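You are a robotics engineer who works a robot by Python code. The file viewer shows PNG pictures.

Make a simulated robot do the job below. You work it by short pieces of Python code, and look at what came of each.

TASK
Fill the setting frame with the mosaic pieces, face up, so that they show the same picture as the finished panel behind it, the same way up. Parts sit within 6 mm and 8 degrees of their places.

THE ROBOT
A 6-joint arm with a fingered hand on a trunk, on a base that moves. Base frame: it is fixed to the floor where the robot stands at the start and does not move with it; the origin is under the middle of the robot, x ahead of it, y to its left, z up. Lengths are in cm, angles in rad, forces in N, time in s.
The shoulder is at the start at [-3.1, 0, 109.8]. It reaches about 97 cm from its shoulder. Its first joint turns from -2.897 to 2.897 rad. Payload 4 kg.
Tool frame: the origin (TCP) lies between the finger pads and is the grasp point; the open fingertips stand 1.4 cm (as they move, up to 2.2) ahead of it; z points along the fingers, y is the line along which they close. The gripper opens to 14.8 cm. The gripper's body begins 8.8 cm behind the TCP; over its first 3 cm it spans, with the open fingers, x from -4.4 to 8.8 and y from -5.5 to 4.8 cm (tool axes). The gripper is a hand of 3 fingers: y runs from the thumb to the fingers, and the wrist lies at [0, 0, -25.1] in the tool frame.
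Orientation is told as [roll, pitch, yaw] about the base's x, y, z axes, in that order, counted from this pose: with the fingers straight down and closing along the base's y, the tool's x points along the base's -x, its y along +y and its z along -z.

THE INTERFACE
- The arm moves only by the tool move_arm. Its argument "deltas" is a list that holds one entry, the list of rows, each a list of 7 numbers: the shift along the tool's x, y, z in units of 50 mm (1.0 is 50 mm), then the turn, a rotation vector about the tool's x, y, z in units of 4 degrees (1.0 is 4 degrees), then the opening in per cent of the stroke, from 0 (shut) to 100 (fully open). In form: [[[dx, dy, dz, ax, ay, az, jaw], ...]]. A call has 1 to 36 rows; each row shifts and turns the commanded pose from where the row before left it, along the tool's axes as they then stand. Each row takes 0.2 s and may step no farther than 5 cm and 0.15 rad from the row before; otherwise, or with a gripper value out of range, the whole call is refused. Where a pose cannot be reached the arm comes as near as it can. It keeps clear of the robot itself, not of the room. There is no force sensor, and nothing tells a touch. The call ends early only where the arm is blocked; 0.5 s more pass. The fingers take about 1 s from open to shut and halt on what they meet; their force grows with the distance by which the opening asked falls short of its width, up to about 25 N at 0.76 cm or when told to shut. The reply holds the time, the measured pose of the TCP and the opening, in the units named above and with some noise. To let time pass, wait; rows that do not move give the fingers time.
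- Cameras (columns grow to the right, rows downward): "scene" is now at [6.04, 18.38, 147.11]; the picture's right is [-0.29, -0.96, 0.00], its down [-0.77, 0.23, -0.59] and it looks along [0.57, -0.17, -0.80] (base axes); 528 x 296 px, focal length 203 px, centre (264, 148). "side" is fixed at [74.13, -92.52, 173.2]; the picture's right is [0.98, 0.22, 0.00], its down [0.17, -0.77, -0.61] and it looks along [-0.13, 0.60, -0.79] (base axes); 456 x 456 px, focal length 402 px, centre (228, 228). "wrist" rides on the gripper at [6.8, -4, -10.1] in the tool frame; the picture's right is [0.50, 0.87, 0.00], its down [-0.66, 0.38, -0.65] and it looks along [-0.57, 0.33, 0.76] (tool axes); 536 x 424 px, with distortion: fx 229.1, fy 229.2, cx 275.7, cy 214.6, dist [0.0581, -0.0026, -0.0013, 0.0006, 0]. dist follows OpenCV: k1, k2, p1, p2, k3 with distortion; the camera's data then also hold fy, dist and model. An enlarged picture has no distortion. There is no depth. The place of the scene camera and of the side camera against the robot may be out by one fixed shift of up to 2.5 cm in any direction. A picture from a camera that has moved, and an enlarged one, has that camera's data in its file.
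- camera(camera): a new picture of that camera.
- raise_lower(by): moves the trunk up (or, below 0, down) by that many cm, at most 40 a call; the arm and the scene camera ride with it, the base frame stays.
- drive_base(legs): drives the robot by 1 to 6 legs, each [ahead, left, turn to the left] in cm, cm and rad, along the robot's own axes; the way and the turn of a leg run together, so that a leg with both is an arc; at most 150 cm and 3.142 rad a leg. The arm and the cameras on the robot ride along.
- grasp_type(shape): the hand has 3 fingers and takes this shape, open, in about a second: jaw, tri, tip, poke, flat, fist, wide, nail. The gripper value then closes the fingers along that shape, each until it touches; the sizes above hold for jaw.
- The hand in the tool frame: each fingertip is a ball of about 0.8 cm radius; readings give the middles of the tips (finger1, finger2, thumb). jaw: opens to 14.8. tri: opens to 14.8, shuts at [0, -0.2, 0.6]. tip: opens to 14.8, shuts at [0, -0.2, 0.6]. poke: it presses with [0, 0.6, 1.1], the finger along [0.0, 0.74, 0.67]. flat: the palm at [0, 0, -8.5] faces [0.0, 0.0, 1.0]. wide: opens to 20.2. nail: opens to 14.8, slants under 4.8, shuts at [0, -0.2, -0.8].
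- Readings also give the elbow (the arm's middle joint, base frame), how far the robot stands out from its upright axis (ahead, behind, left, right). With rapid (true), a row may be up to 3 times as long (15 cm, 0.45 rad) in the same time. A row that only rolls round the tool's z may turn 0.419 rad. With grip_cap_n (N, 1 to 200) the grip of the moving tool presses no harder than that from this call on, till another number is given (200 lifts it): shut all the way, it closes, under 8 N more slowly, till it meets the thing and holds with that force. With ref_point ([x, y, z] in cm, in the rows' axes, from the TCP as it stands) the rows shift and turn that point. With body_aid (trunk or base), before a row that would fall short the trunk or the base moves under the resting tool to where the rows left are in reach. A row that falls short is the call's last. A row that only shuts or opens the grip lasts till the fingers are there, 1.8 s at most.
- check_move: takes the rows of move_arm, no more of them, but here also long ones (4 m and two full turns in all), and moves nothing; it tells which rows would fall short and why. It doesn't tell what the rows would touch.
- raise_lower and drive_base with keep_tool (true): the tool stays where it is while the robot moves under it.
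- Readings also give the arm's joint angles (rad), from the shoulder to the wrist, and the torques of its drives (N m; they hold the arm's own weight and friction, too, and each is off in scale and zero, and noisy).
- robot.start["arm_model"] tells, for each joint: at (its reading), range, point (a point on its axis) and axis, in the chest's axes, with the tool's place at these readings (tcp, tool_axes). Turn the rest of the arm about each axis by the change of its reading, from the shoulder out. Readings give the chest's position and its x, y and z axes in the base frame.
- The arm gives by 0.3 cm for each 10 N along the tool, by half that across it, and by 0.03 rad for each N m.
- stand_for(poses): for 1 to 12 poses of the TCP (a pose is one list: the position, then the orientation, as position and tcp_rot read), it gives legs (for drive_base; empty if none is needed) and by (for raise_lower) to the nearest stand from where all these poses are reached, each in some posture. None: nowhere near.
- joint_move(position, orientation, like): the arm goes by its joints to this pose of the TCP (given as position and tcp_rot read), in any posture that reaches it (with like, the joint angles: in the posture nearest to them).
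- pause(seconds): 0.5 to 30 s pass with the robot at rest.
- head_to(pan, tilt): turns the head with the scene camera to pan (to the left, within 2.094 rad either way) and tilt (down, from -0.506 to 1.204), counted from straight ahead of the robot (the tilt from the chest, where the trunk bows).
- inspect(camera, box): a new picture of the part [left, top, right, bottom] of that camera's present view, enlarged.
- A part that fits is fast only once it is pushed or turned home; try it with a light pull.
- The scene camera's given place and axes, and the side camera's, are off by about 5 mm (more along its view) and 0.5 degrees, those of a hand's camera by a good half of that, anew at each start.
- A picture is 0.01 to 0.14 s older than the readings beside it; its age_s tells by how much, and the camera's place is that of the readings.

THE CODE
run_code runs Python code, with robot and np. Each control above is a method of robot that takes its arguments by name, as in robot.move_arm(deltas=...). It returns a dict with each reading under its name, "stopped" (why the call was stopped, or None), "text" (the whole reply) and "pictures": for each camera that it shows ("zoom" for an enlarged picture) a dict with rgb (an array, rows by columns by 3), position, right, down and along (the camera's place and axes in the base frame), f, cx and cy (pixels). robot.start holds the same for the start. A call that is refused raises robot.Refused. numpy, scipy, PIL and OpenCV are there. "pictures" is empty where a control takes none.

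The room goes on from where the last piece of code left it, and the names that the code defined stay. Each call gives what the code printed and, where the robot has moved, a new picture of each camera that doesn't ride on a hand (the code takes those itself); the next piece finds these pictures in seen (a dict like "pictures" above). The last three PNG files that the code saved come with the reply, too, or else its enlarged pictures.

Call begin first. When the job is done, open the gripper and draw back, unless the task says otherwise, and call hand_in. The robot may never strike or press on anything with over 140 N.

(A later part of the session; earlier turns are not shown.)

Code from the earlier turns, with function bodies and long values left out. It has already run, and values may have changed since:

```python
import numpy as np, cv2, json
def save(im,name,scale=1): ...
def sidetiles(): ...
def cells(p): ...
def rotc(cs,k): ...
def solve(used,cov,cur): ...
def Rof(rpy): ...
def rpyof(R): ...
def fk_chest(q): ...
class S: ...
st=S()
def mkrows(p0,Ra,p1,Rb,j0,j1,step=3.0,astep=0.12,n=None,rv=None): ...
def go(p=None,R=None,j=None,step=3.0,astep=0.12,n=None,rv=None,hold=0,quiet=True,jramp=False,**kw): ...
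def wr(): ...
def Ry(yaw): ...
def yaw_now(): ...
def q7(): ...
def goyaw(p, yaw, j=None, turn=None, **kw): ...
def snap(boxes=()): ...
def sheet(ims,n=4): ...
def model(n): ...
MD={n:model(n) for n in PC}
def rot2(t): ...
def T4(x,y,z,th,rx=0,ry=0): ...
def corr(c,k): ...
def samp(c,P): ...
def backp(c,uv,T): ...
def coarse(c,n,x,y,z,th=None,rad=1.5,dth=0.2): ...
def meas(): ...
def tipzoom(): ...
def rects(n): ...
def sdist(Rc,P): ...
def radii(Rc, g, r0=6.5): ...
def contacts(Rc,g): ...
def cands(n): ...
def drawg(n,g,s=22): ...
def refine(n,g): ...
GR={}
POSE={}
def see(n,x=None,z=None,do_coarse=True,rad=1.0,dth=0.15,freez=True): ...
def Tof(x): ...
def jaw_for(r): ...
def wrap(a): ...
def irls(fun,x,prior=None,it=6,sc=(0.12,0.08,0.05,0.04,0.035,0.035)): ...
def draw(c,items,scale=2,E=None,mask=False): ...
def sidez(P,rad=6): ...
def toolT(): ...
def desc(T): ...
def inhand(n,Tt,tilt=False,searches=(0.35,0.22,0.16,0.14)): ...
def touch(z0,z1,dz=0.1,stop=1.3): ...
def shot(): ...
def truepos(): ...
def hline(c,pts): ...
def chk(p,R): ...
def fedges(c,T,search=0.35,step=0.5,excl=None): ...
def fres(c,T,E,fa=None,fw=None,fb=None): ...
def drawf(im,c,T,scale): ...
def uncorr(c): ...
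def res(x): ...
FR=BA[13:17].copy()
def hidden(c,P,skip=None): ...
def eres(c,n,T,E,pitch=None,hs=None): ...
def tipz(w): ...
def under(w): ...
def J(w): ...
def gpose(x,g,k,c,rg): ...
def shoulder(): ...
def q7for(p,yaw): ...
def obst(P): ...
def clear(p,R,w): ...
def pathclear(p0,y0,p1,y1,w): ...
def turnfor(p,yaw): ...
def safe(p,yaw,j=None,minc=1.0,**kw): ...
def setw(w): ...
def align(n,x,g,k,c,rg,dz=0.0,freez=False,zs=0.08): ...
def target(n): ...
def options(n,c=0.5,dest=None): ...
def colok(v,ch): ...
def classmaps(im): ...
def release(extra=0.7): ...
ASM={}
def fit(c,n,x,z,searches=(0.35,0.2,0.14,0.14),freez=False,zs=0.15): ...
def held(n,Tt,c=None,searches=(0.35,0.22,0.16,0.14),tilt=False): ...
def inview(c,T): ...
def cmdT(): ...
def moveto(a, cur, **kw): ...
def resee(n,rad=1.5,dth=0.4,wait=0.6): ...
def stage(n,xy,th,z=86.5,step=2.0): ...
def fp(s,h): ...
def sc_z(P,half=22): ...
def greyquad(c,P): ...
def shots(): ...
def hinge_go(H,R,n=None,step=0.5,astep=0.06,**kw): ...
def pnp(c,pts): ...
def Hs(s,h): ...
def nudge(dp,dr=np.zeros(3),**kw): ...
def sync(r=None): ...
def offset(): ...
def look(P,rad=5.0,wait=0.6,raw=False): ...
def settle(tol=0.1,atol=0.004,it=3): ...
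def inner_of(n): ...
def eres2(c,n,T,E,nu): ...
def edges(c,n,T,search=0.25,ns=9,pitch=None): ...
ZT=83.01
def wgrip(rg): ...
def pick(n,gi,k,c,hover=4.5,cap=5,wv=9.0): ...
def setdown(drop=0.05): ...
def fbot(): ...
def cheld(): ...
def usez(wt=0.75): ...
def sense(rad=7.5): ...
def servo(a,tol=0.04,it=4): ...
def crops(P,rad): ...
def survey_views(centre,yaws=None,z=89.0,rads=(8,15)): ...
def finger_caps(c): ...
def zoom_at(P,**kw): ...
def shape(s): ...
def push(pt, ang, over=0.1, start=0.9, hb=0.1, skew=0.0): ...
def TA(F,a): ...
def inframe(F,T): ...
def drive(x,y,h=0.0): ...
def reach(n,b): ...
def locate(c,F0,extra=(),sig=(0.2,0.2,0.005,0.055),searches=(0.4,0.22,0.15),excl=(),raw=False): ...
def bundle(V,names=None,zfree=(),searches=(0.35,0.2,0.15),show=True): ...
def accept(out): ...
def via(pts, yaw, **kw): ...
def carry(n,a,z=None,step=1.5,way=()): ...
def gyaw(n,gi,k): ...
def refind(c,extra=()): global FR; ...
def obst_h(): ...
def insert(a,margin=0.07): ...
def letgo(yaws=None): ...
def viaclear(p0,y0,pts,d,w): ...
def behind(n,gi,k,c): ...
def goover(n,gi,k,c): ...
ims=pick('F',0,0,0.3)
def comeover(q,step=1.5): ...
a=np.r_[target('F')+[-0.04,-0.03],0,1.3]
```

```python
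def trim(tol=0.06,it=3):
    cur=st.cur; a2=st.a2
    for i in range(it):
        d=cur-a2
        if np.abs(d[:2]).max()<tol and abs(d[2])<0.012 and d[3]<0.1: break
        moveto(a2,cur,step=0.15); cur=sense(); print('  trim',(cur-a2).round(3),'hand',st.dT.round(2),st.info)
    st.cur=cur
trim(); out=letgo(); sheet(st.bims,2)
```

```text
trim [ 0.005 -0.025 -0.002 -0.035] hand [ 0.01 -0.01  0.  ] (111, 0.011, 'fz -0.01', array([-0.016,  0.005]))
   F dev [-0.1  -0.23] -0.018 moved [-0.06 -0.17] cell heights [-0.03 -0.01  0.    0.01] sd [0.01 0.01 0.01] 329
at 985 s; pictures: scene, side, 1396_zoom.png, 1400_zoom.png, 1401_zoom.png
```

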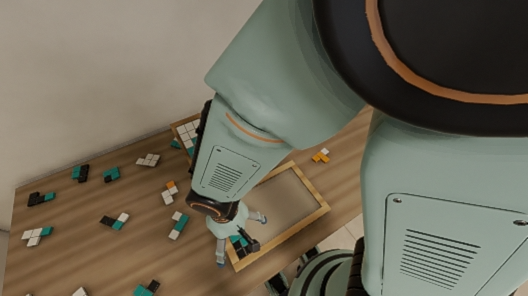

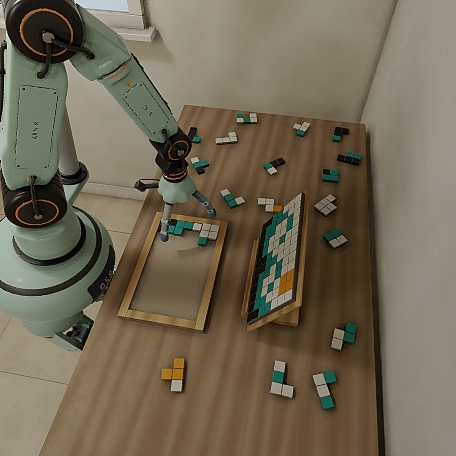

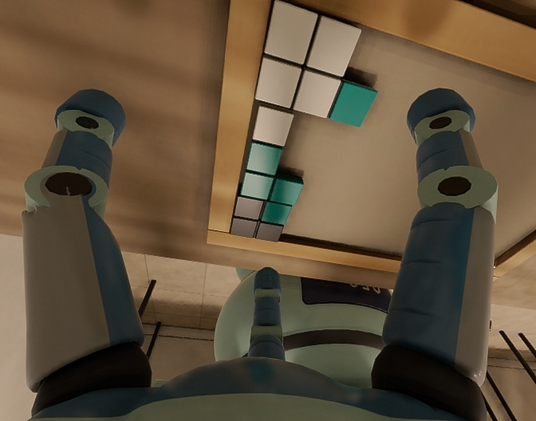

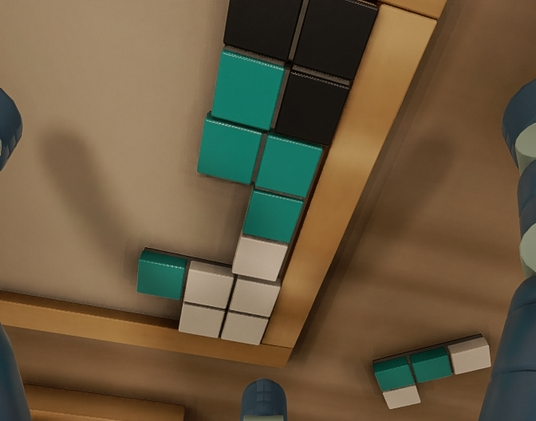

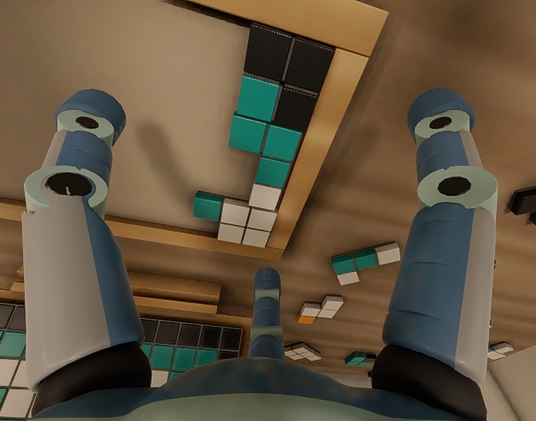

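```python
safe([57,-30,100],yaw_now(),J(9),step=4)
st.q=goover('E',1,0,0.06)
ims=pick('E',1,0,0.06); usez(); print(cheld()); sheet(ims,2)
```

```text
q [ 86.3 -24.6 107. ] 2.1
E hover [ 88.74 -22.42   0.74  83.09] 0.64 144 0.006
  z 83.02 open [ 0.1  -0.58 -0.26] shut [-0.1  -0.36] 5.58 lifted [-0.1  -0.35] 5.58 (137, 0.005) free fit z -0.29 tilt [ 0.004 -0.006] c 0.25 [3.51 3.48 3.43]
0.22295972183817164
at 1010 s; pictures: scene, side, 1427_zoom.png, 1430_zoom.png, 1433_zoom.png
```

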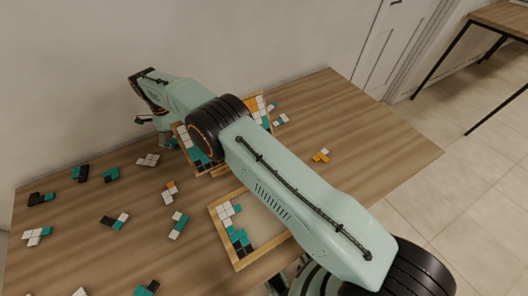

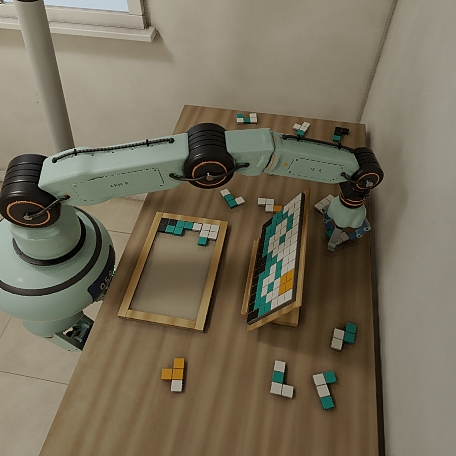

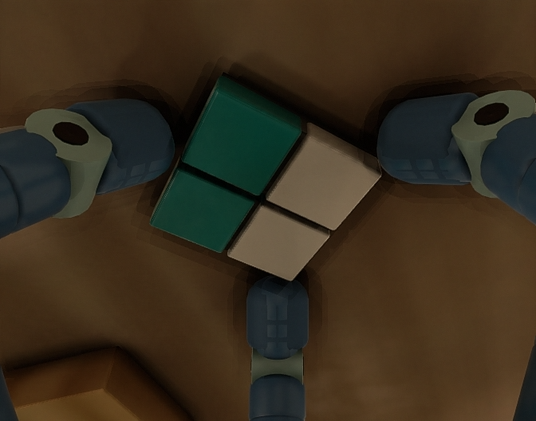

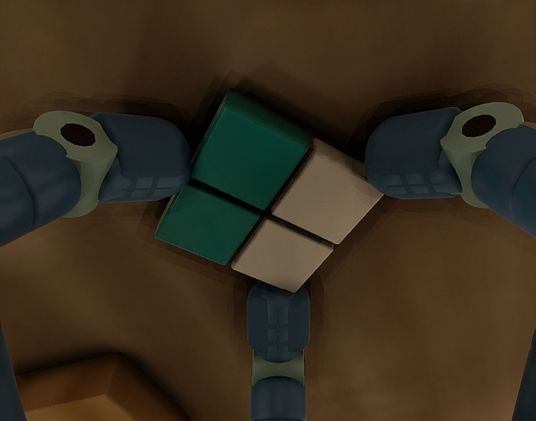

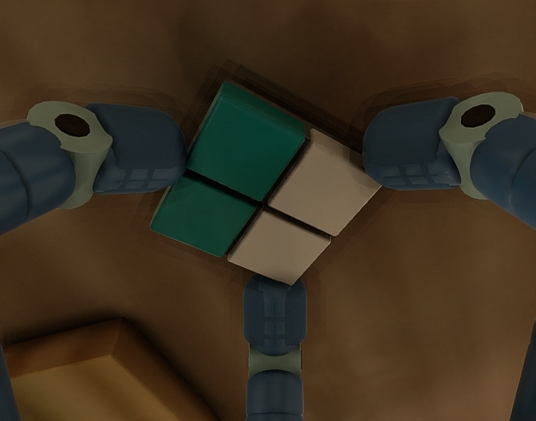

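```python
print(under(wgrip(3.58)),under(wgrip(3.58)+0.2),under(5.58),fbot(),wgrip(3.58))
def regrip(dz,cap=5):
    n=st.n; rg=st.rg
    go(st.p-[0,0,1.4],step=0.4); go(j=J(wgrip(rg)+0.1),hold=3); go(st.p-[0,0,dz],hold=1)
    T=st.Tt.copy(); T[2,3]-=dz; cc=look((cmdT()@T)[:3,3]); Tt0,_=held(n,T,cc); Tz0,_=held(n,Tt0,cc,tilt=True)
    r=go(j=J(wgrip(rg)-0.62),hold=4,grip_cap_n=cap); Tt1,Tw=held(n,Tt0); w1=st.r['width']
    go(st.p+[0,0,1.4],step=0.4); Tt,Tw=held(n,Tt1); Tz,Twz=held(n,Tt,st.c,tilt=True); st.Tt=Tt; st.Tz=Tz
    print('open',Tz0[:3,3].round(2),'shut',Tt1[:2,3].round(2),w1,'lifted',Tt[:2,3].round(2),st.r['width'],st.info,'free z',Tz[2,3].round(2),'tilt',desc(Twz)[4:]); usez(); print('c',cheld())
regrip(0.15); save(st.c['rgb'],'a.png',1)
```

```text
0.6154929577464788 0.7422535211267607 0.44436619718309883 0.49333333333333335 5.85
open [-0.05 -0.38 -0.19] shut [-0.05 -0.38] 5.63 lifted [-0.03 -0.38] 5.62 (138, 0.006) free z -0.39 tilt [0.007 0.007]
c 0.10831568077867965
at 1017 s; pictures: scene, side, a.png
```

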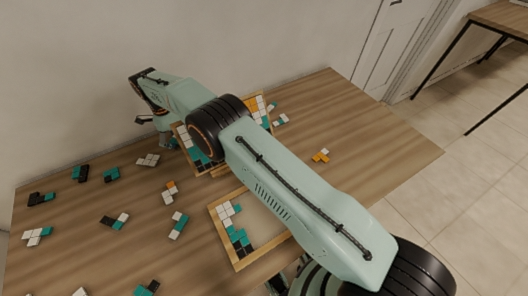

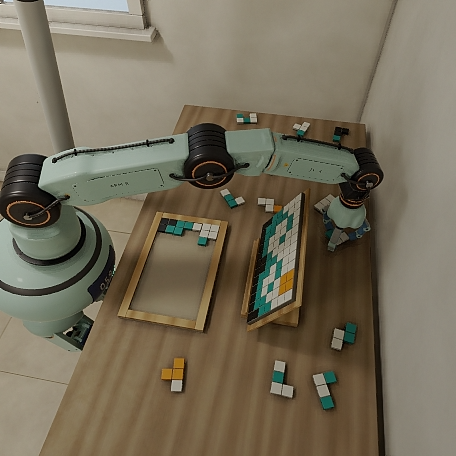

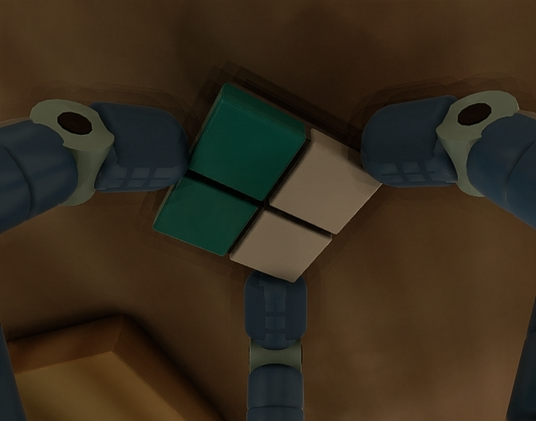

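```python
a=np.r_[target('E')+[-0.06,-0.45],0,1.3]
z=86.6; y=yaw_now()
for pts in ([[86.5,-16,z],[80,-14,z],[64,-15,z]],[[87,-17,z],[83,-14,z],[64,-14,z]]):
    print(viaclear(np.r_[st.p[:2],z],y,pts,0,6))
Tw=TA(FR,a)@np.linalg.inv(st.Tt); yaw=rpyof(Tw[:3,:3])[2]; print(y,yaw,turnfor(Tw[:3,3],yaw), viaclear(np.r_[64,-14,z],y,[[57,-18,z],[Tw[0,3],Tw[1,3],z]],turnfor(Tw[:3,3],yaw),6))
```

```text
1.1495194661056216
1.4981108981603641
-2.407216936808052 -3.1003818994479793 0.6931649626399272 4.905175689092757
at 1017 s; pictures: none, as the robot has not moved
```

```python
go([st.p[0],st.p[1],86.6],step=0.6)
via([[87,-17,z],[83,-13.8,z],[64,-14,z]],yaw_now(),step=1.5)
T0=st.Tt.copy(); st.Tt,_=held('E',st.Tt); print((st.Tt[:3,3]-T0[:3,3]).round(2),st.info)
carry('E',a,way=[(57,-18)]); cur=insert(a); save(st.im,'a.png',1)
```

```text
[-0.03 -0.    0.  ] (136, 0.007)
  carried [0.   0.03 0.  ] (121, 0.006) 5.55
  off [ 0.057 -0.196 -0.001  0.026] hand [ 0.02 -0.   -0.  ] (121, 0.005, 'fz -0.00', array([ 0.003, -0.012])) (171, 185, 0.008, 'dz 0.00 sd 0.01')
  off [-0.009  0.07  -0.     0.019] hand [ 0.02  0.   -0.  ] (120, 0.005, 'fz -0.01', array([ 0.003, -0.012])) (171, 191, 0.007, 'dz 0.00 sd 0.01')
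  off [-0.009  0.071 -0.     0.019] hand [ 0.02  0.   -0.  ] (121, 0.005, 'fz -0.01', array([ 0.003, -0.011])) (171, 191, 0.007, 'dz -0.00 sd 0.01')
  off [ 0.023 -0.066  0.001  0.001] hand [ 0.02  0.   -0.  ] (120, 0.005, 'fz -0.01', array([ 0.003, -0.013])) (172, 189, 0.008, 'dz -0.03 sd 0.01')
  down to 0.93 c 0.14
  in [-0.069  0.004  0.001  0.152] hand [ 0.01 -0.02 -0.  ] (121, 0.006, 'fz -0.00', array([ 0.011, -0.017])) (165, 189, 0.009, 'dz -0.08 sd 0.01')
at 1036 s; pictures: scene, side, a.png
```

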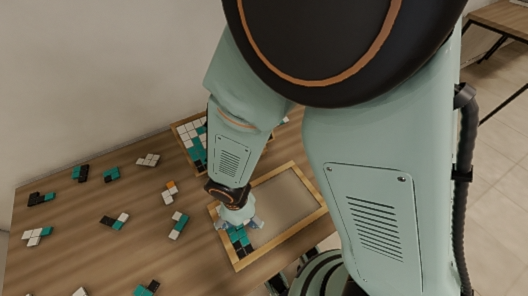

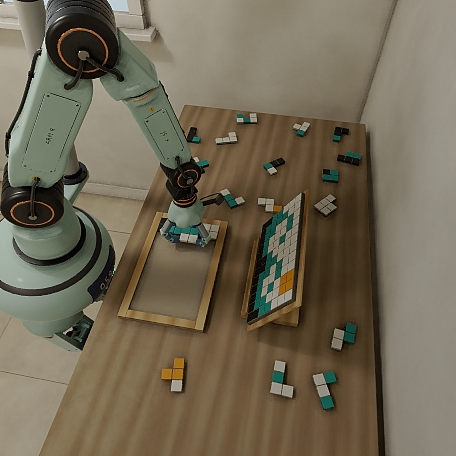

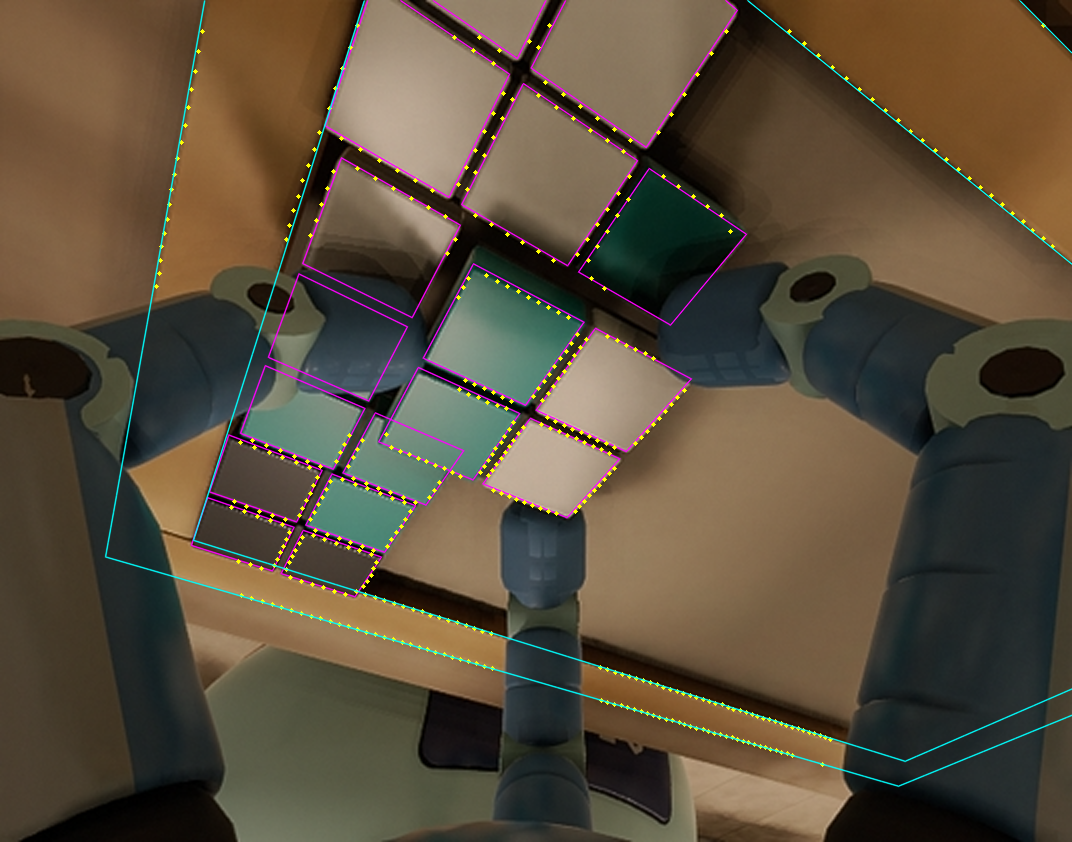

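```python
trim(it=2); print(st.info)
out=letgo(); sheet(st.bims,2)
```

```text
trim [-0.07   0.01  -0.002  0.031] hand [-0.   -0.01  0.  ] (124, 0.006, 'fz 0.00', array([ 0.015, -0.014]))
  trim [ 0.063  0.039 -0.003  0.027] hand [-0.   -0.01  0.  ] (122, 0.006, 'fz -0.00', array([ 0.012, -0.015]))
(122, 0.006, 'fz -0.00', array([ 0.012, -0.015]))
   E dev [ 0.03 -0.71] 0.008 moved [ 0.03 -0.3 ] cell heights [ 0.    0.01 -0.    0.  ] sd [0.01 0.01 0.01] 369
at 1049 s; pictures: scene, side, 1485_zoom.png, 1489_zoom.png, 1490_zoom.png
```

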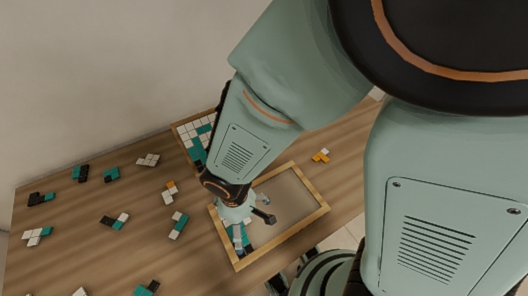

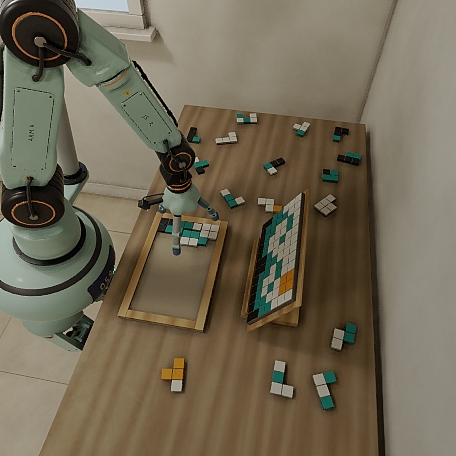

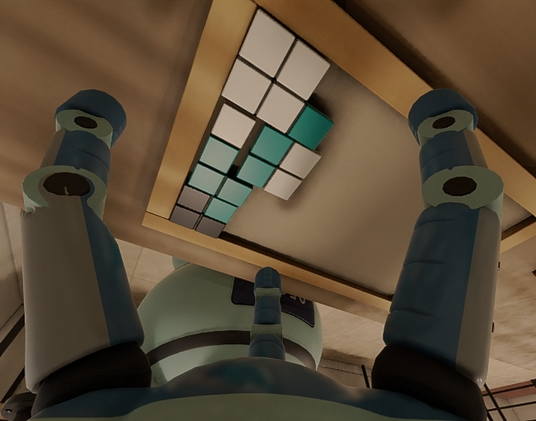

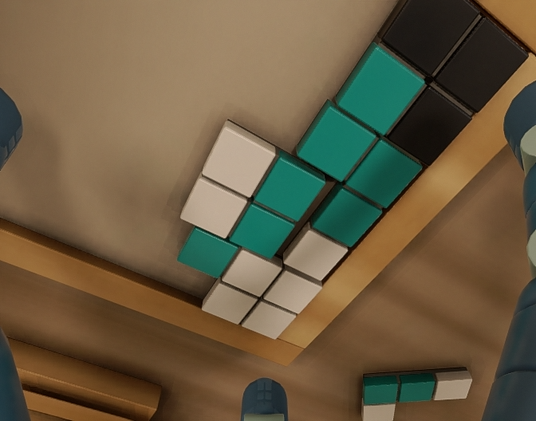

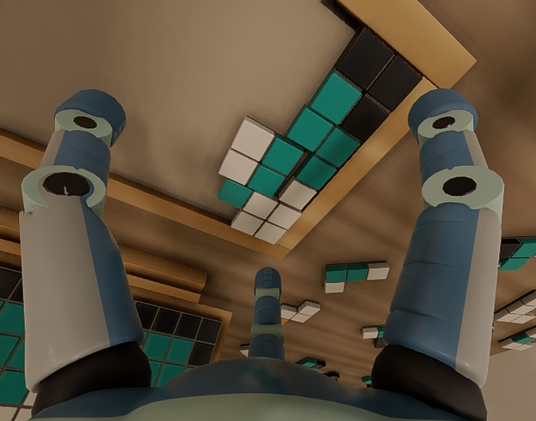

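```python
def check(n,yaws=None,**kw):
    V=survey_views(target(n),yaws,**kw); st.V=V; out=bundle(V,zfree=n); st.out=out; accept(out); return out
push([1.2,8.4-1.11+0.08],np.pi/2,start=1.4); shape('nail')
out=check('E'); print(out.keys())
```

```text
push: thumb 0.0 -> [0.0, -0.05, 0.63] dq [-0.3 -0.1 -0.2] (82, 175, 0.011, 'dz -0.03 sd 0.02')
   F dev [-0.12  0.07] 0.004 moved [-0.01  0.28] cell heights [0. 0. 0. 0.] sd [0.01 0.01 0.  ] 261
   E dev [-0.02 -0.58] -0.011 moved [-0.05  0.13] cell heights [0.01 0.   0.05 0.04] sd [0.01 0.06 0.02] 125
dict_keys(['T', 'J', 'F', 'E'])
at 1073 s; pictures: scene, side, 1512_zoom.png, 1516_zoom.png, 1517_zoom.png
```

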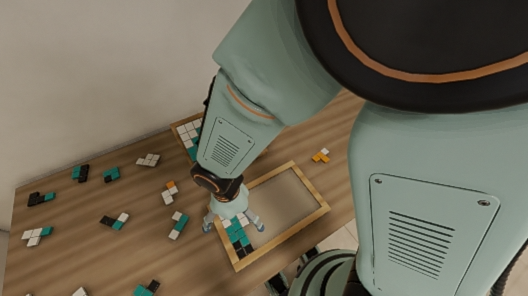

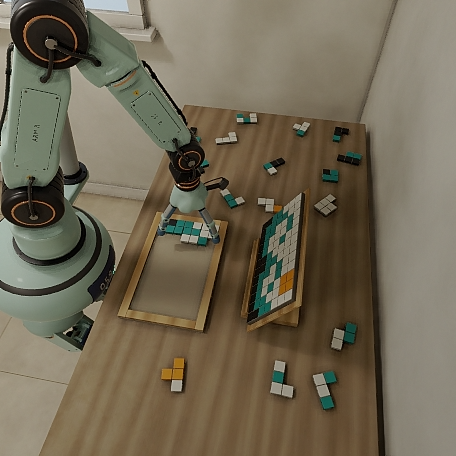

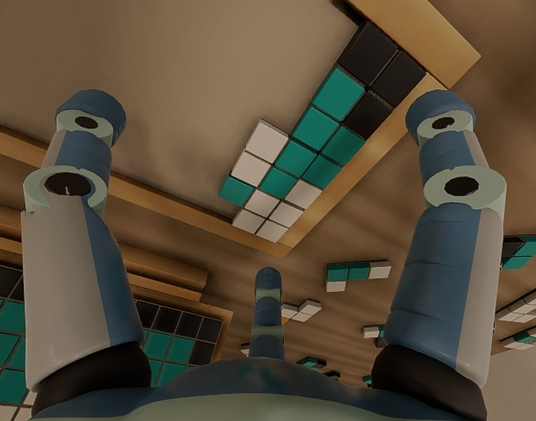

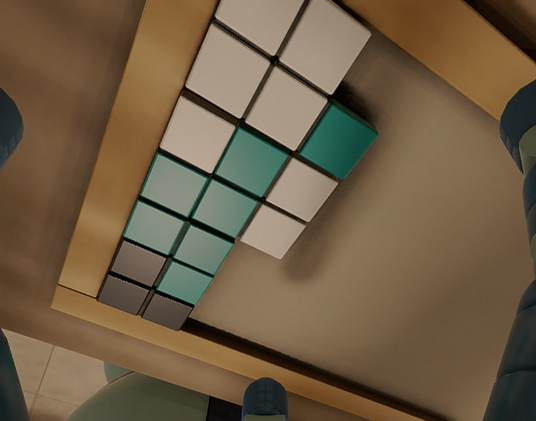

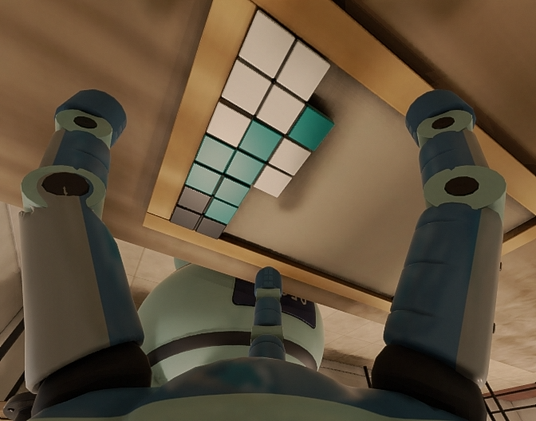

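```python
ASM['E'][:2]=target('E')+[0.0,0.15]; out=bundle(st.V,zfree='E'); accept(out)
def devs(): print({n:tuple(np.r_[a[:2]-target(n),a[2]].round(2).tolist()) for n,a in ASM.items()})
devs()
safe([55,-45,92],yaw_now(),J(9),step=4)
options('I',0.4); print(POSE['I'])
```

```text
E dev [-0.04  0.2 ] -0.001 moved [-0.04  0.05] cell heights [ 0.01  0.   -0.01 -0.01] sd [0.01 0.01 0.01] 358
{'T': (-0.05, 0.06, -0.01), 'J': (-0.01, 0.06, -0.01), 'F': (-0.12, 0.07, 0.0), 'E': (-0.04, 0.2, -0.0)}
I 0 0 pick q7 -2.2 clr 4.3/4.0 reach 61.0 cam -135 | place q7 -3.1 clr 4.5 looks 137
I 0 1 pick q7 2.0 clr 4.3/4.0 reach 61.0 cam -15 | place q7 1.1 clr 4.5 looks -102
I 0 2 pick q7 -0.1 clr -1.3/-1.3 reach 61.0 cam 104 | place q7 -1.0 clr 4.5 looks 17
[ 79.65       -63.8         -1.58159265  83.05      ]
at 1074 s; pictures: scene, side
```

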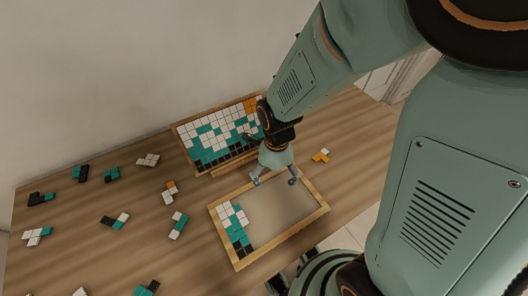

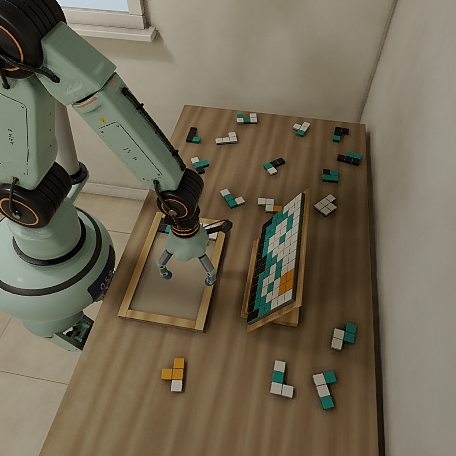

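```python
g,rg=GR['I'][0]; x=POSE['I'].copy(); x[3]=ZT; p,yaw=gpose(x,g,1,0.4,rg); print(p,yaw)
via([[57,-60,90],[68,-66,89],[p[0]-3,p[1]-1,88]],yaw,step=3)
ims=pick('I',0,1,0.4); usez(); print(cheld()); sheet(ims,2)
```

```text
[ 79.3268771 -65.3088715  82.36     ] 2.3455481961163107
I hover [ 79.52 -63.54  -1.58  83.01] 0.99 144 0.006
  z 82.99 open [-0.8  -1.29 -0.63] shut [-0.88 -1.34] 2.78 lifted [-0.84 -1.39] 2.71 (109, 0.007) free fit z -0.54 tilt [ 0.012 -0.001] c 0.43 [2.06 1.99 2.3 ]
0.4972986049057092
at 1092 s; pictures: scene, side, 1540_zoom.png, 1543_zoom.png, 1546_zoom.png
```

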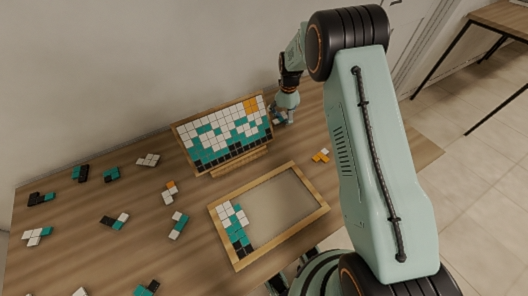

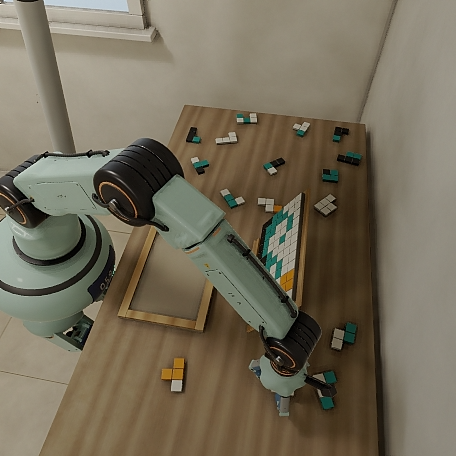

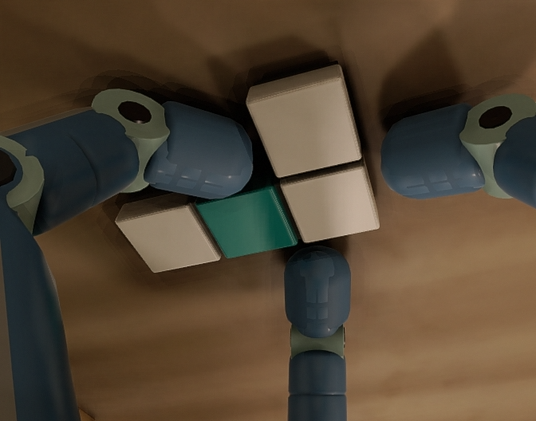

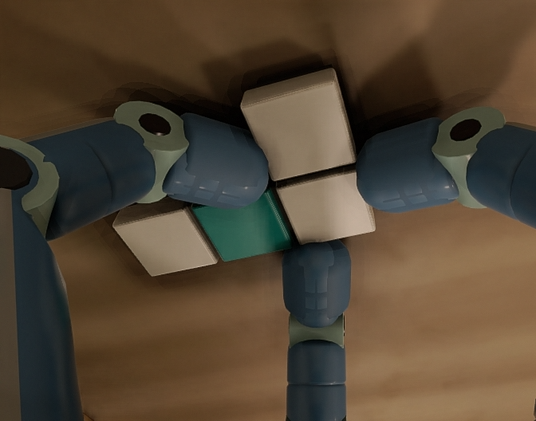

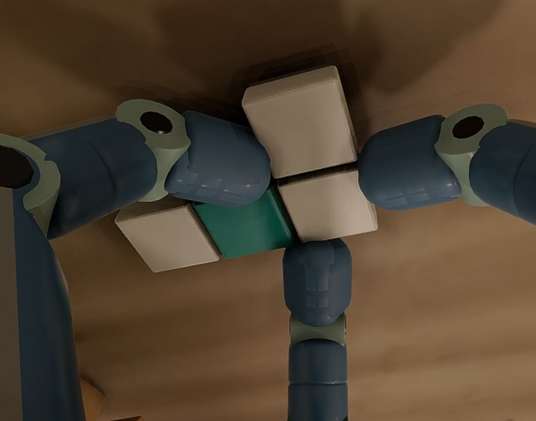

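```python
def droptest(mode,h=0.55):
    n=st.n; go(st.p-[0,0,1.4-h],step=0.3); T0,_=held(n,st.Tt); w=st.r['width']
    if mode[0]=='cap':
        go(hold=4,grip_cap_n=mode[1]); T1,_=held(n,T0); Tz,Twz=held(n,T1,st.c,tilt=True); print('   cap',(T1[:3,3]-T0[:3,3]).round(2),st.info,st.r['width'],'z',(Tz[2,3]-T0[2,3]).round(2),desc(Twz)[4:],np.linalg.norm(np.array(st.r['fingertips'])[:,:2],axis=1).round(2))
        go(j=J(w+0.7),hold=2)
    elif mode[0]=='open': go(j=J(w+mode[1]),hold=2)
    elif mode[0]=='ramp': go(j=J(w+mode[1]),jramp=True,n=mode[2],hold=2)
    T=T0.copy(); T[2,3]+=h; T[1,3]+=0.1; c=look((cmdT()@T)[:3,3]); T2,Tw=held(n,T,c,searches=(0.45,0.3,0.18,0.14)); inf=st.info; Tz,Twz=held(n,T2,c,tilt=True)
    print(mode,'shift',(T2[:2,3]-T0[:2,3]).round(2),'turn',round(wrap(desc(T2)[3]-desc(T0)[3]),3),inf,'freez',(Tz[:3,3]-T0[:3,3]).round(2))
    d=desc(Tw); POSE[n]=np.array([d[0],d[1],d[3],ZT]); st.n=None; go(st.p+[0,0,2],step=1,grip_cap_n=5)
print(desc(cmdT()@st.Tt))
droptest(('cap',1))
```

```text
[ 79.467 -63.575  84.332  -1.584  -0.008  -0.004]
   cap [ 0.41 -0.06  0.  ] (100, 0.012) 2.55 z 0.39 [0.008 0.02 ] [1.99 1.94 2.09]
('cap', 1) shift [ 0.01 -0.03] turn -0.025 (124, 0.009) freez [-0.02 -0.02  0.59]
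at 1099 s; pictures: scene, side, 1550_zoom.png, 1553_zoom.png, 1556_zoom.png
```

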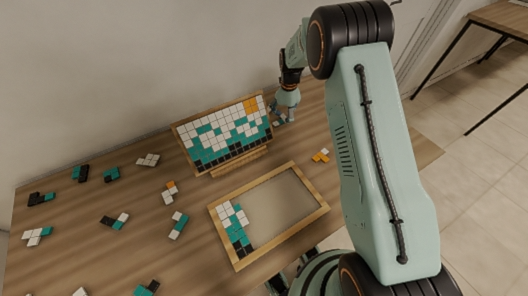

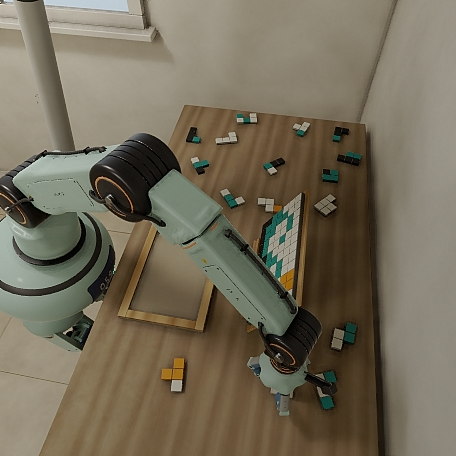

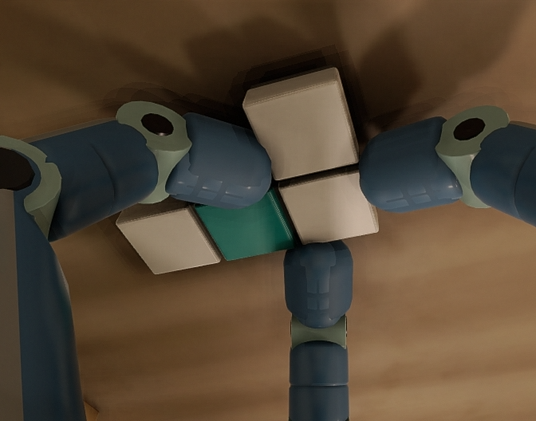

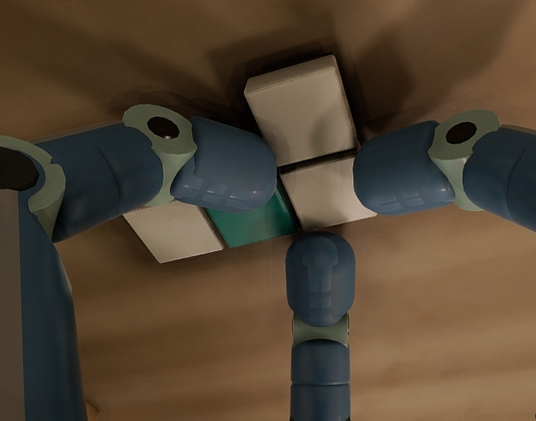

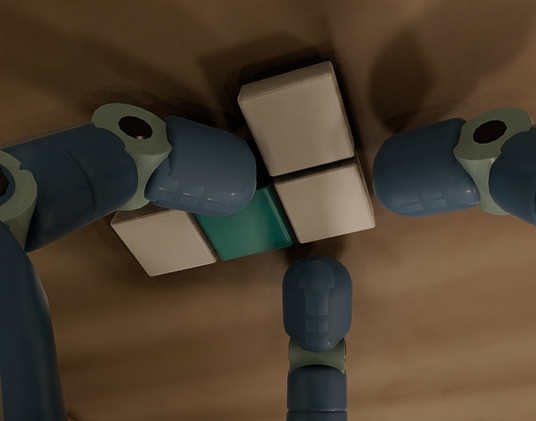

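```python
ims=pick('I',0,1,0.35); usez(); print(cheld()); droptest(('cap',1),h=0.7)
ims=pick('I',0,1,0.35); usez(); print(cheld()); droptest(('open',0.7),h=0.7)
```

```text
I hover [ 79.32 -63.65  -1.56  82.96] 1.0 144 0.006
  z 83.05 open [-0.92 -1.26 -0.74] shut [-1.01 -1.2 ] 2.84 lifted [-0.97 -1.25] 2.83 (120, 0.009) free fit z -0.74 tilt [ 0.012 -0.022] c 0.32 [2.19 2.15 2.24]
0.3269066709092282
   cap [ 0.31 -0.53  0.  ] (64, 0.027) 2.42 z 0.09 [-0.048  0.041] [2.02 1.87 2.12]
('cap', 1) shift [ 0.36 -0.19] turn -0.005 (118, 0.02) freez [ 0.22 -0.13  0.87]
I hover [ 79.35 -63.6   -1.56  83.05] 0.99 144 0.006
  z 83.08 open [-0.85 -1.33 -0.68] shut [-0.89 -1.26] 2.86 lifted [-0.86 -1.32] 2.88 (113, 0.008) free fit z -0.59 tilt [ 0.018 -0.011] c 0.41 [2.15 2.14 2.24]
0.478075308039987
('open', 0.7) shift [0.02 0.03] turn -0.029 (124, 0.008) freez [-0.04  0.05  0.77]
at 1138 s; pictures: scene, side, 1615_zoom.png, 1618_zoom.png, 1621_zoom.png
```

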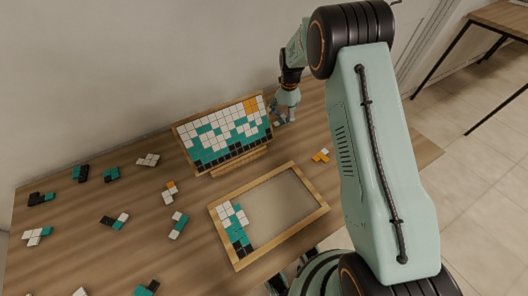

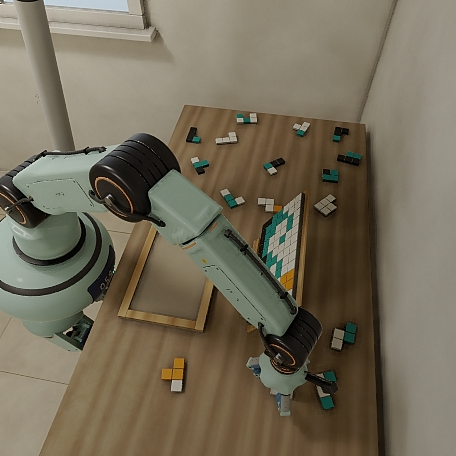

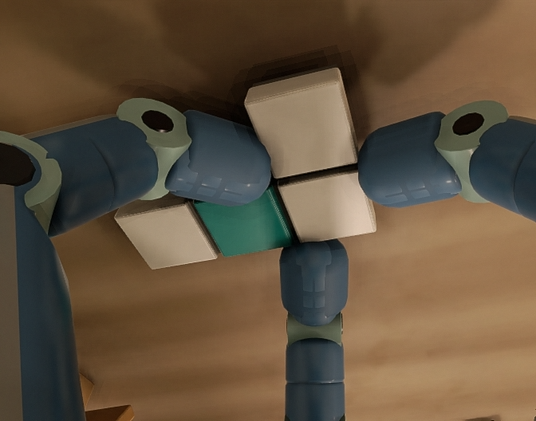

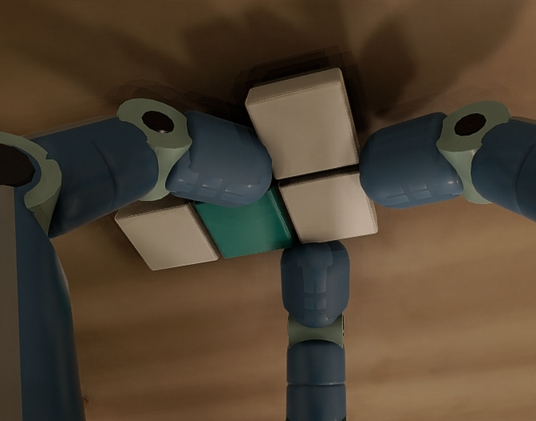

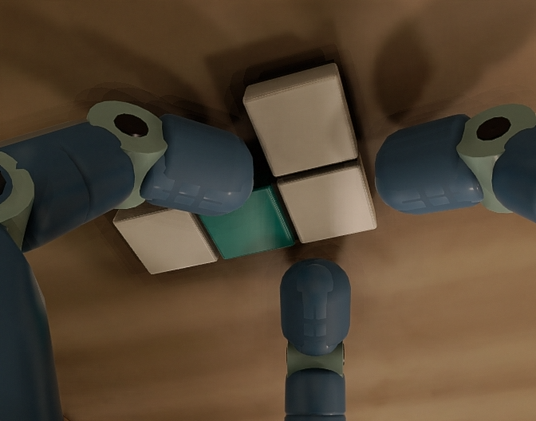

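```python
print([round(under(w),2) for w in (2.7,3.0,3.4,4,4.8,5.6,6.3)])
ims=pick('I',0,1,0.38); usez(); print(cheld())
a=np.r_[target('I')+[-0.01,0.03],0,1.3]
go([st.p[0],st.p[1],85.2],step=0.5)
via([[68,-64.5,85.2],[61,-61,85.6]],yaw_now(),step=1.5)
T0=st.Tt.copy(); st.Tt,_=held('I',st.Tt); print((st.Tt[:3,3]-T0[:3,3]).round(2),st.info)
carry('I',a,way=[(55,-54),(53,-42)]); cur=insert(a); save(st.im,'a.png',1)
```

```text
[-0.05, -0.05, -0.05, -0.05, -0.05, 0.46, 0.9]
I hover [ 79.3  -63.81  -1.55  83.03] 0.99 144 0.006
  z 82.89 open [-0.86 -1.34 -0.66] shut [-0.9  -1.32] 2.88 lifted [-0.89 -1.34] 2.78 (115, 0.01) free fit z -0.61 tilt [-0.029 -0.002] c 0.41 [2.05 2.05 2.33]
0.44435392204071145
[ 0.1 -0.   0. ] (112, 0.017)
  carried [-0.01 -0.    0.  ] (113, 0.008) 2.73
  off [-0.025 -0.031  0.021 -0.013] hand [ 0.01 -0.    0.  ] (113, 0.009, 'fz 0.07', array([-0.003, -0.01 ])) (241, 166, 0.01, 'dz 0.04 sd 0.01')
  off [-0.075 -0.09   0.004 -0.041] hand [ 0.01 -0.    0.  ] (111, 0.008, 'fz 0.07', array([-0.003, -0.011])) (239, 163, 0.01, 'dz 0.00 sd 0.01')
  off [-0.014  0.01  -0.006 -0.044] hand [ 0. -0.  0.] (111, 0.008, 'fz 0.07', array([-0.002, -0.01 ])) (239, 159, 0.01, 'dz 0.02 sd 0.01')
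  down to 0.69 c 0.38
  in [0.095 0.031 0.004 0.102] hand [ 0.01 -0.01  0.  ] (111, 0.009, 'fz 0.04', array([ 0.001, -0.012])) (245, 140, 0.011, 'dz -0.02 sd 0.01')
at 1169 s; pictures: scene, side, a.png
```

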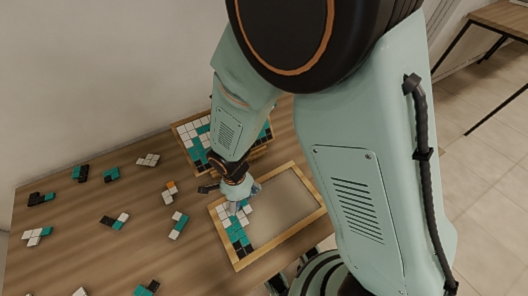

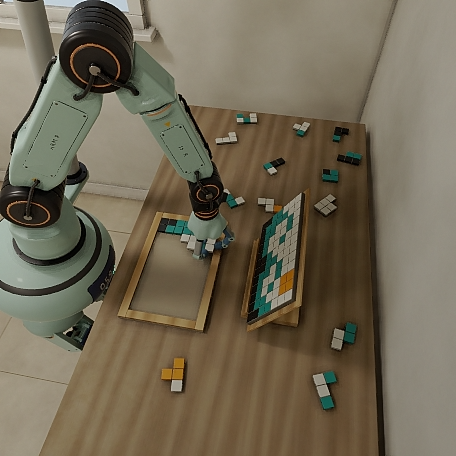

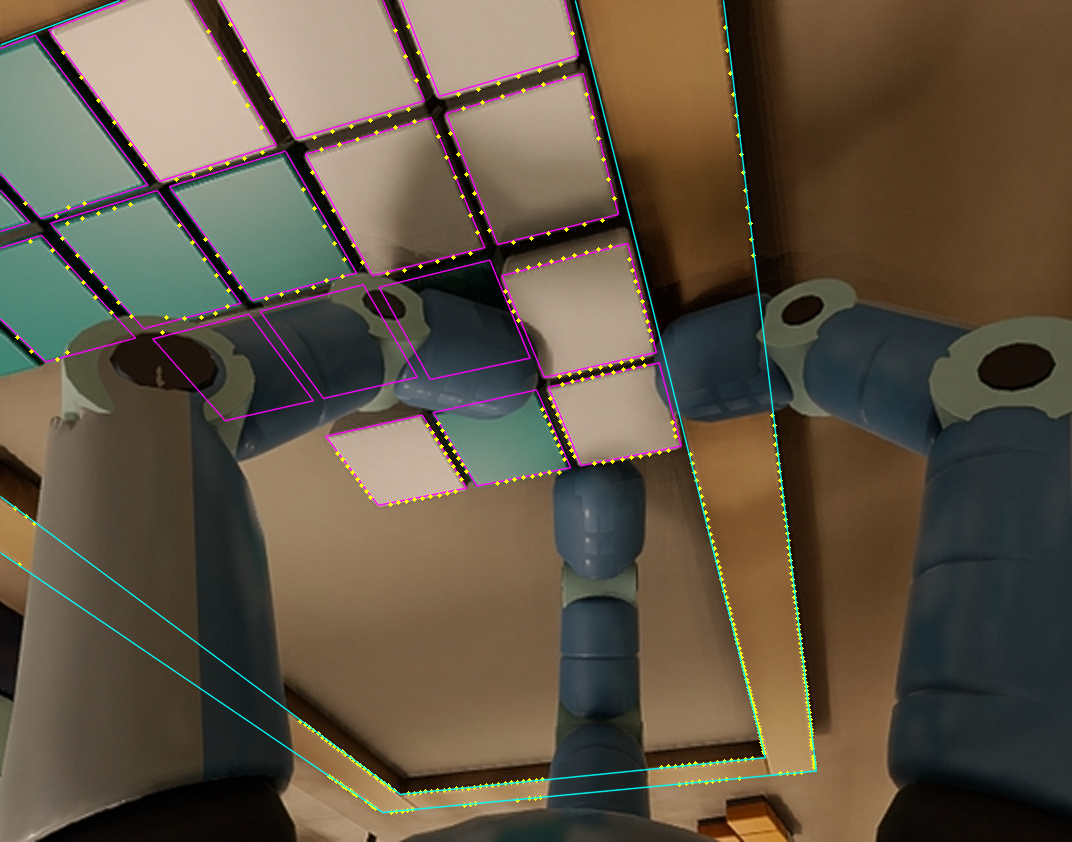

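```python
trim(); out=letgo(); devs()
```

```text
trim [-0.006  0.007 -0.003 -0.11 ] hand [-0. -0. -0.] (111, 0.008, 'fz 0.04', array([-0.005, -0.009]))
   T dev [0.01 0.08] -0.008 moved [0.06 0.02] cell heights [-0. -0. -0. -0.] sd [0.02 0.02 0.  ] 93
   I dev [-0.02  0.1 ] -0.018 moved [-0.    0.06] cell heights [-0.01 -0.03 -0.02 -0.02] sd [0.01 0.01 0.01] 374
{'T': (0.01, 0.08, -0.01), 'J': (-0.02, 0.06, -0.01), 'F': (-0.11, 0.08, 0.0), 'E': (-0.03, 0.2, -0.0), 'I': (-0.02, 0.1, -0.02)}
at 1182 s; pictures: scene, side, 1680_zoom.png, 1684_zoom.png, 1685_zoom.png
```

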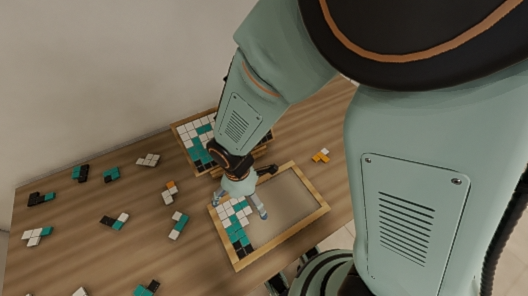

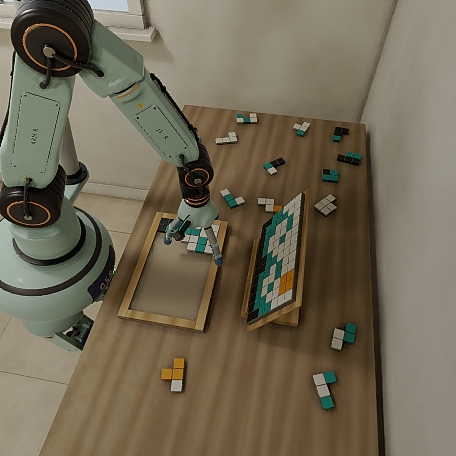

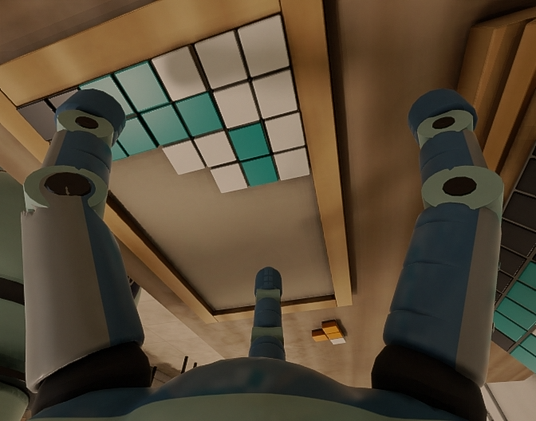

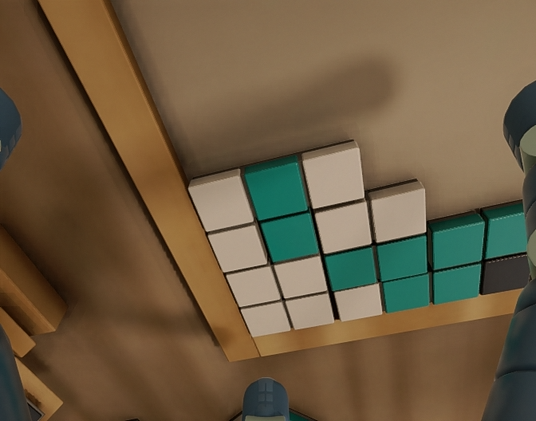

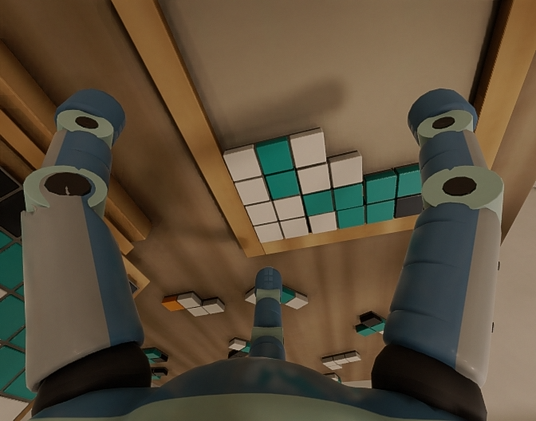

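```python
for n in 'GH':
    print(n,[(np.round(g,2),round(r,2)) for g,r in GR[n]], MD[n]['xy'].round(2).tolist()); options(n,0.35)
def fingers_at(n,gi,k):
    g,rg=GR[n][gi]; p,yaw=gpose(np.r_[target(n),0,0],g,k,0,rg); R=Ry(yaw)
    return [((p+R@np.r_[np.array(u)*rg,0])[:2]-target(n)).round(1).tolist() for u in ((0,-1),(0.866,0.5),(-0.866,0.5))]
for n,gi,k in (('G',0,0),('G',1,0),('H',0,0),('H',0,1),('H',0,2),('I',0,1)): print(n,gi,k,'thumb,f1,f2',fingers_at(n,gi,k))
```

```text
G [(array([-0.48,  1.22,  1.98]), np.float64(2.29)), (array([ 0.47, -1.22,  0.93]), np.float64(2.29))] [[-1.0, 0.5], [-0.0, 0.5], [-0.0, -0.5], [1.0, -0.5]]
G 0 0 pick q7 2.8 clr -9.0/-9.0 reach 72.3 cam -44 | place q7 1.6 clr 13.3 looks -124
G 0 1 pick q7 0.7 clr -9.0/-9.0 reach 72.3 cam 75 | place q7 -0.5 clr 13.3 looks -4
G 0 2 pick q7 -1.4 clr -9.0/-9.0 reach 72.3 cam -164 | place q7 -2.6 clr 13.3 looks 115
G 1 0 pick q7 -2.5 clr 2.1/1.4 reach 69.8 cam -104 | place q7 2.6 clr 12.1 looks 175
G 1 1 pick q7 1.7 clr -1.3/-1.3 reach 69.8 cam 15 | place q7 0.5 clr 14.6 looks -64
G 1 2 pick q7 -0.4 clr 0.5/0.5 reach 69.8 cam 135 | place q7 -1.6 clr 14.6 looks 55
H [(array([-0.31,  1.51,  1.31]), np.float64(2.28))] [[0.75, 0.75], [-0.25, 0.75], [-0.25, -0.25], [-0.25, -1.25]]
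H 0 0 pick q7 1.2 clr 2.9/2.9 reach 68.6 cam 39 | place q7 2.1 clr 10.4 looks -162
H 0 1 pick q7 -0.9 clr 0.7/0.7 reach 68.6 cam 159 | place q7 -0.0 clr 11.8 looks -42
H 0 2 pick q7 -3.0 clr 2.9/2.9 reach 68.6 cam -80 | place q7 -2.1 clr 11.8 looks 77
G 0 0 thumb,f1,f2 [[-1.4, 3.3], [1.8, 0.9], [-1.8, -0.6]]
G 1 0 thumb,f1,f2 [[1.8, 0.6], [1.4, -3.3], [-1.8, -0.9]]
H 0 0 thumb,f1,f2 [[0.3, 3.7], [1.3, -0.1], [-2.5, 0.9]]
H 0 1 thumb,f1,f2 [[-2.5, 0.9], [0.3, 3.7], [1.3, -0.1]]
H 0 2 thumb,f1,f2 [[1.3, -0.1], [-2.5, 0.9], [0.3, 3.7]]
I 0 1 thumb,f1,f2 [[-0.1, 1.3], [3.7, 0.3], [0.9, -2.5]]
at 1182 s; pictures: none, as the robot has not moved
```

```python
g,rg=GR['G'][1]; x=POSE['G'].copy(); x[3]=ZT; p,yaw=gpose(x,g,0,0.35,rg); print(p,yaw,q7())
z=87.0
rt=[[57,-60,89],[70,-66,88],[85,-64,z],[89.5,-58,z],[p[0],p[1],z]]
print(viaclear(np.array(rt[1]),yaw,rt[2:],0,9), viaclear(np.array(rt[1]),yaw,rt[2:],0,6))
d=turnfor(rt[1],yaw); print(d,viaclear(st.p,yaw_now(),rt[:2],d,9))
```

```text
[ 91.38134763 -50.71047735  82.31      ] 0.7981767452441471 -1.944
0.3562879015089577 0.8179153192191626
0.019560592307698244 1.6842952340573645
at 1182 s; pictures: none, as the robot has not moved
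```

```python
for q in ([85,-64],[87,-64],[88,-62],[89,-61],[90,-60],[90.5,-58],[91,-55],[91.4,-52]):
    print(q,[round(clear(np.r_[q,zz],Ry(yaw),w),1) for zz in (85.5,87) for w in (4,9)], round(np.linalg.norm(np.r_[q,112]-shoulder()),1))
```

```text
[85, -64] [3.2, 3.2, 3.2, 3.2] 66.0
[87, -64] [3.9, 3.9, 3.9, 3.9] 67.9
[88, -62] [2.8, 2.8, 2.8, 2.8] 68.4
[89, -61] [2.8, 2.8, 2.8, 2.8] 69.1
[90, -60] [3.0, 3.0, 3.0, 3.0] 69.8
[90.5, -58] [2.8, 2.8, 2.8, 2.8] 69.9
[91, -55] [1.7, 1.1, 1.7, 1.1] 69.9
[91.4, -52] [2.1, 1.4, 2.1, 1.4] 70.0
at 1182 s; pictures: none, as the robot has not moved
```

```python
rtG=[[70,-66.5,88],[86,-65,z],[90.3,-60,z],[91.5,-56,z],[p[0],p[1],z]]
print(viaclear(np.array(rtG[0]),yaw,rtG[1:],0,9),viaclear(np.array(rtG[0]),yaw,rtG[1:],0,7))
go(j=J(7)); via([[56,-60,89],rtG[0]],yaw,step=3); via(rtG[1:],yaw,step=2)
ims=pick('G',1,0,0.35,wv=8.0); usez(); print(cheld()); sheet(ims,2)
```

```text
1.343726826156754 1.899418681096796
G hover [ 92.5  -50.39  -1.69  83.06] 0.98 144 0.009
  z 83.02 open [-1.14 -0.69 -0.68] shut [-1.02 -0.59] 2.84 lifted [-0.99 -0.62] 2.83 (109, 0.011) free fit z -0.62 tilt [-0.005 -0.013] c 0.4 [1.97 2.17 2.24]
0.45026361962411754
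at 1210 s; pictures: scene, side, 1716_zoom.png, 1719_zoom.png, 1722_zoom.png
```

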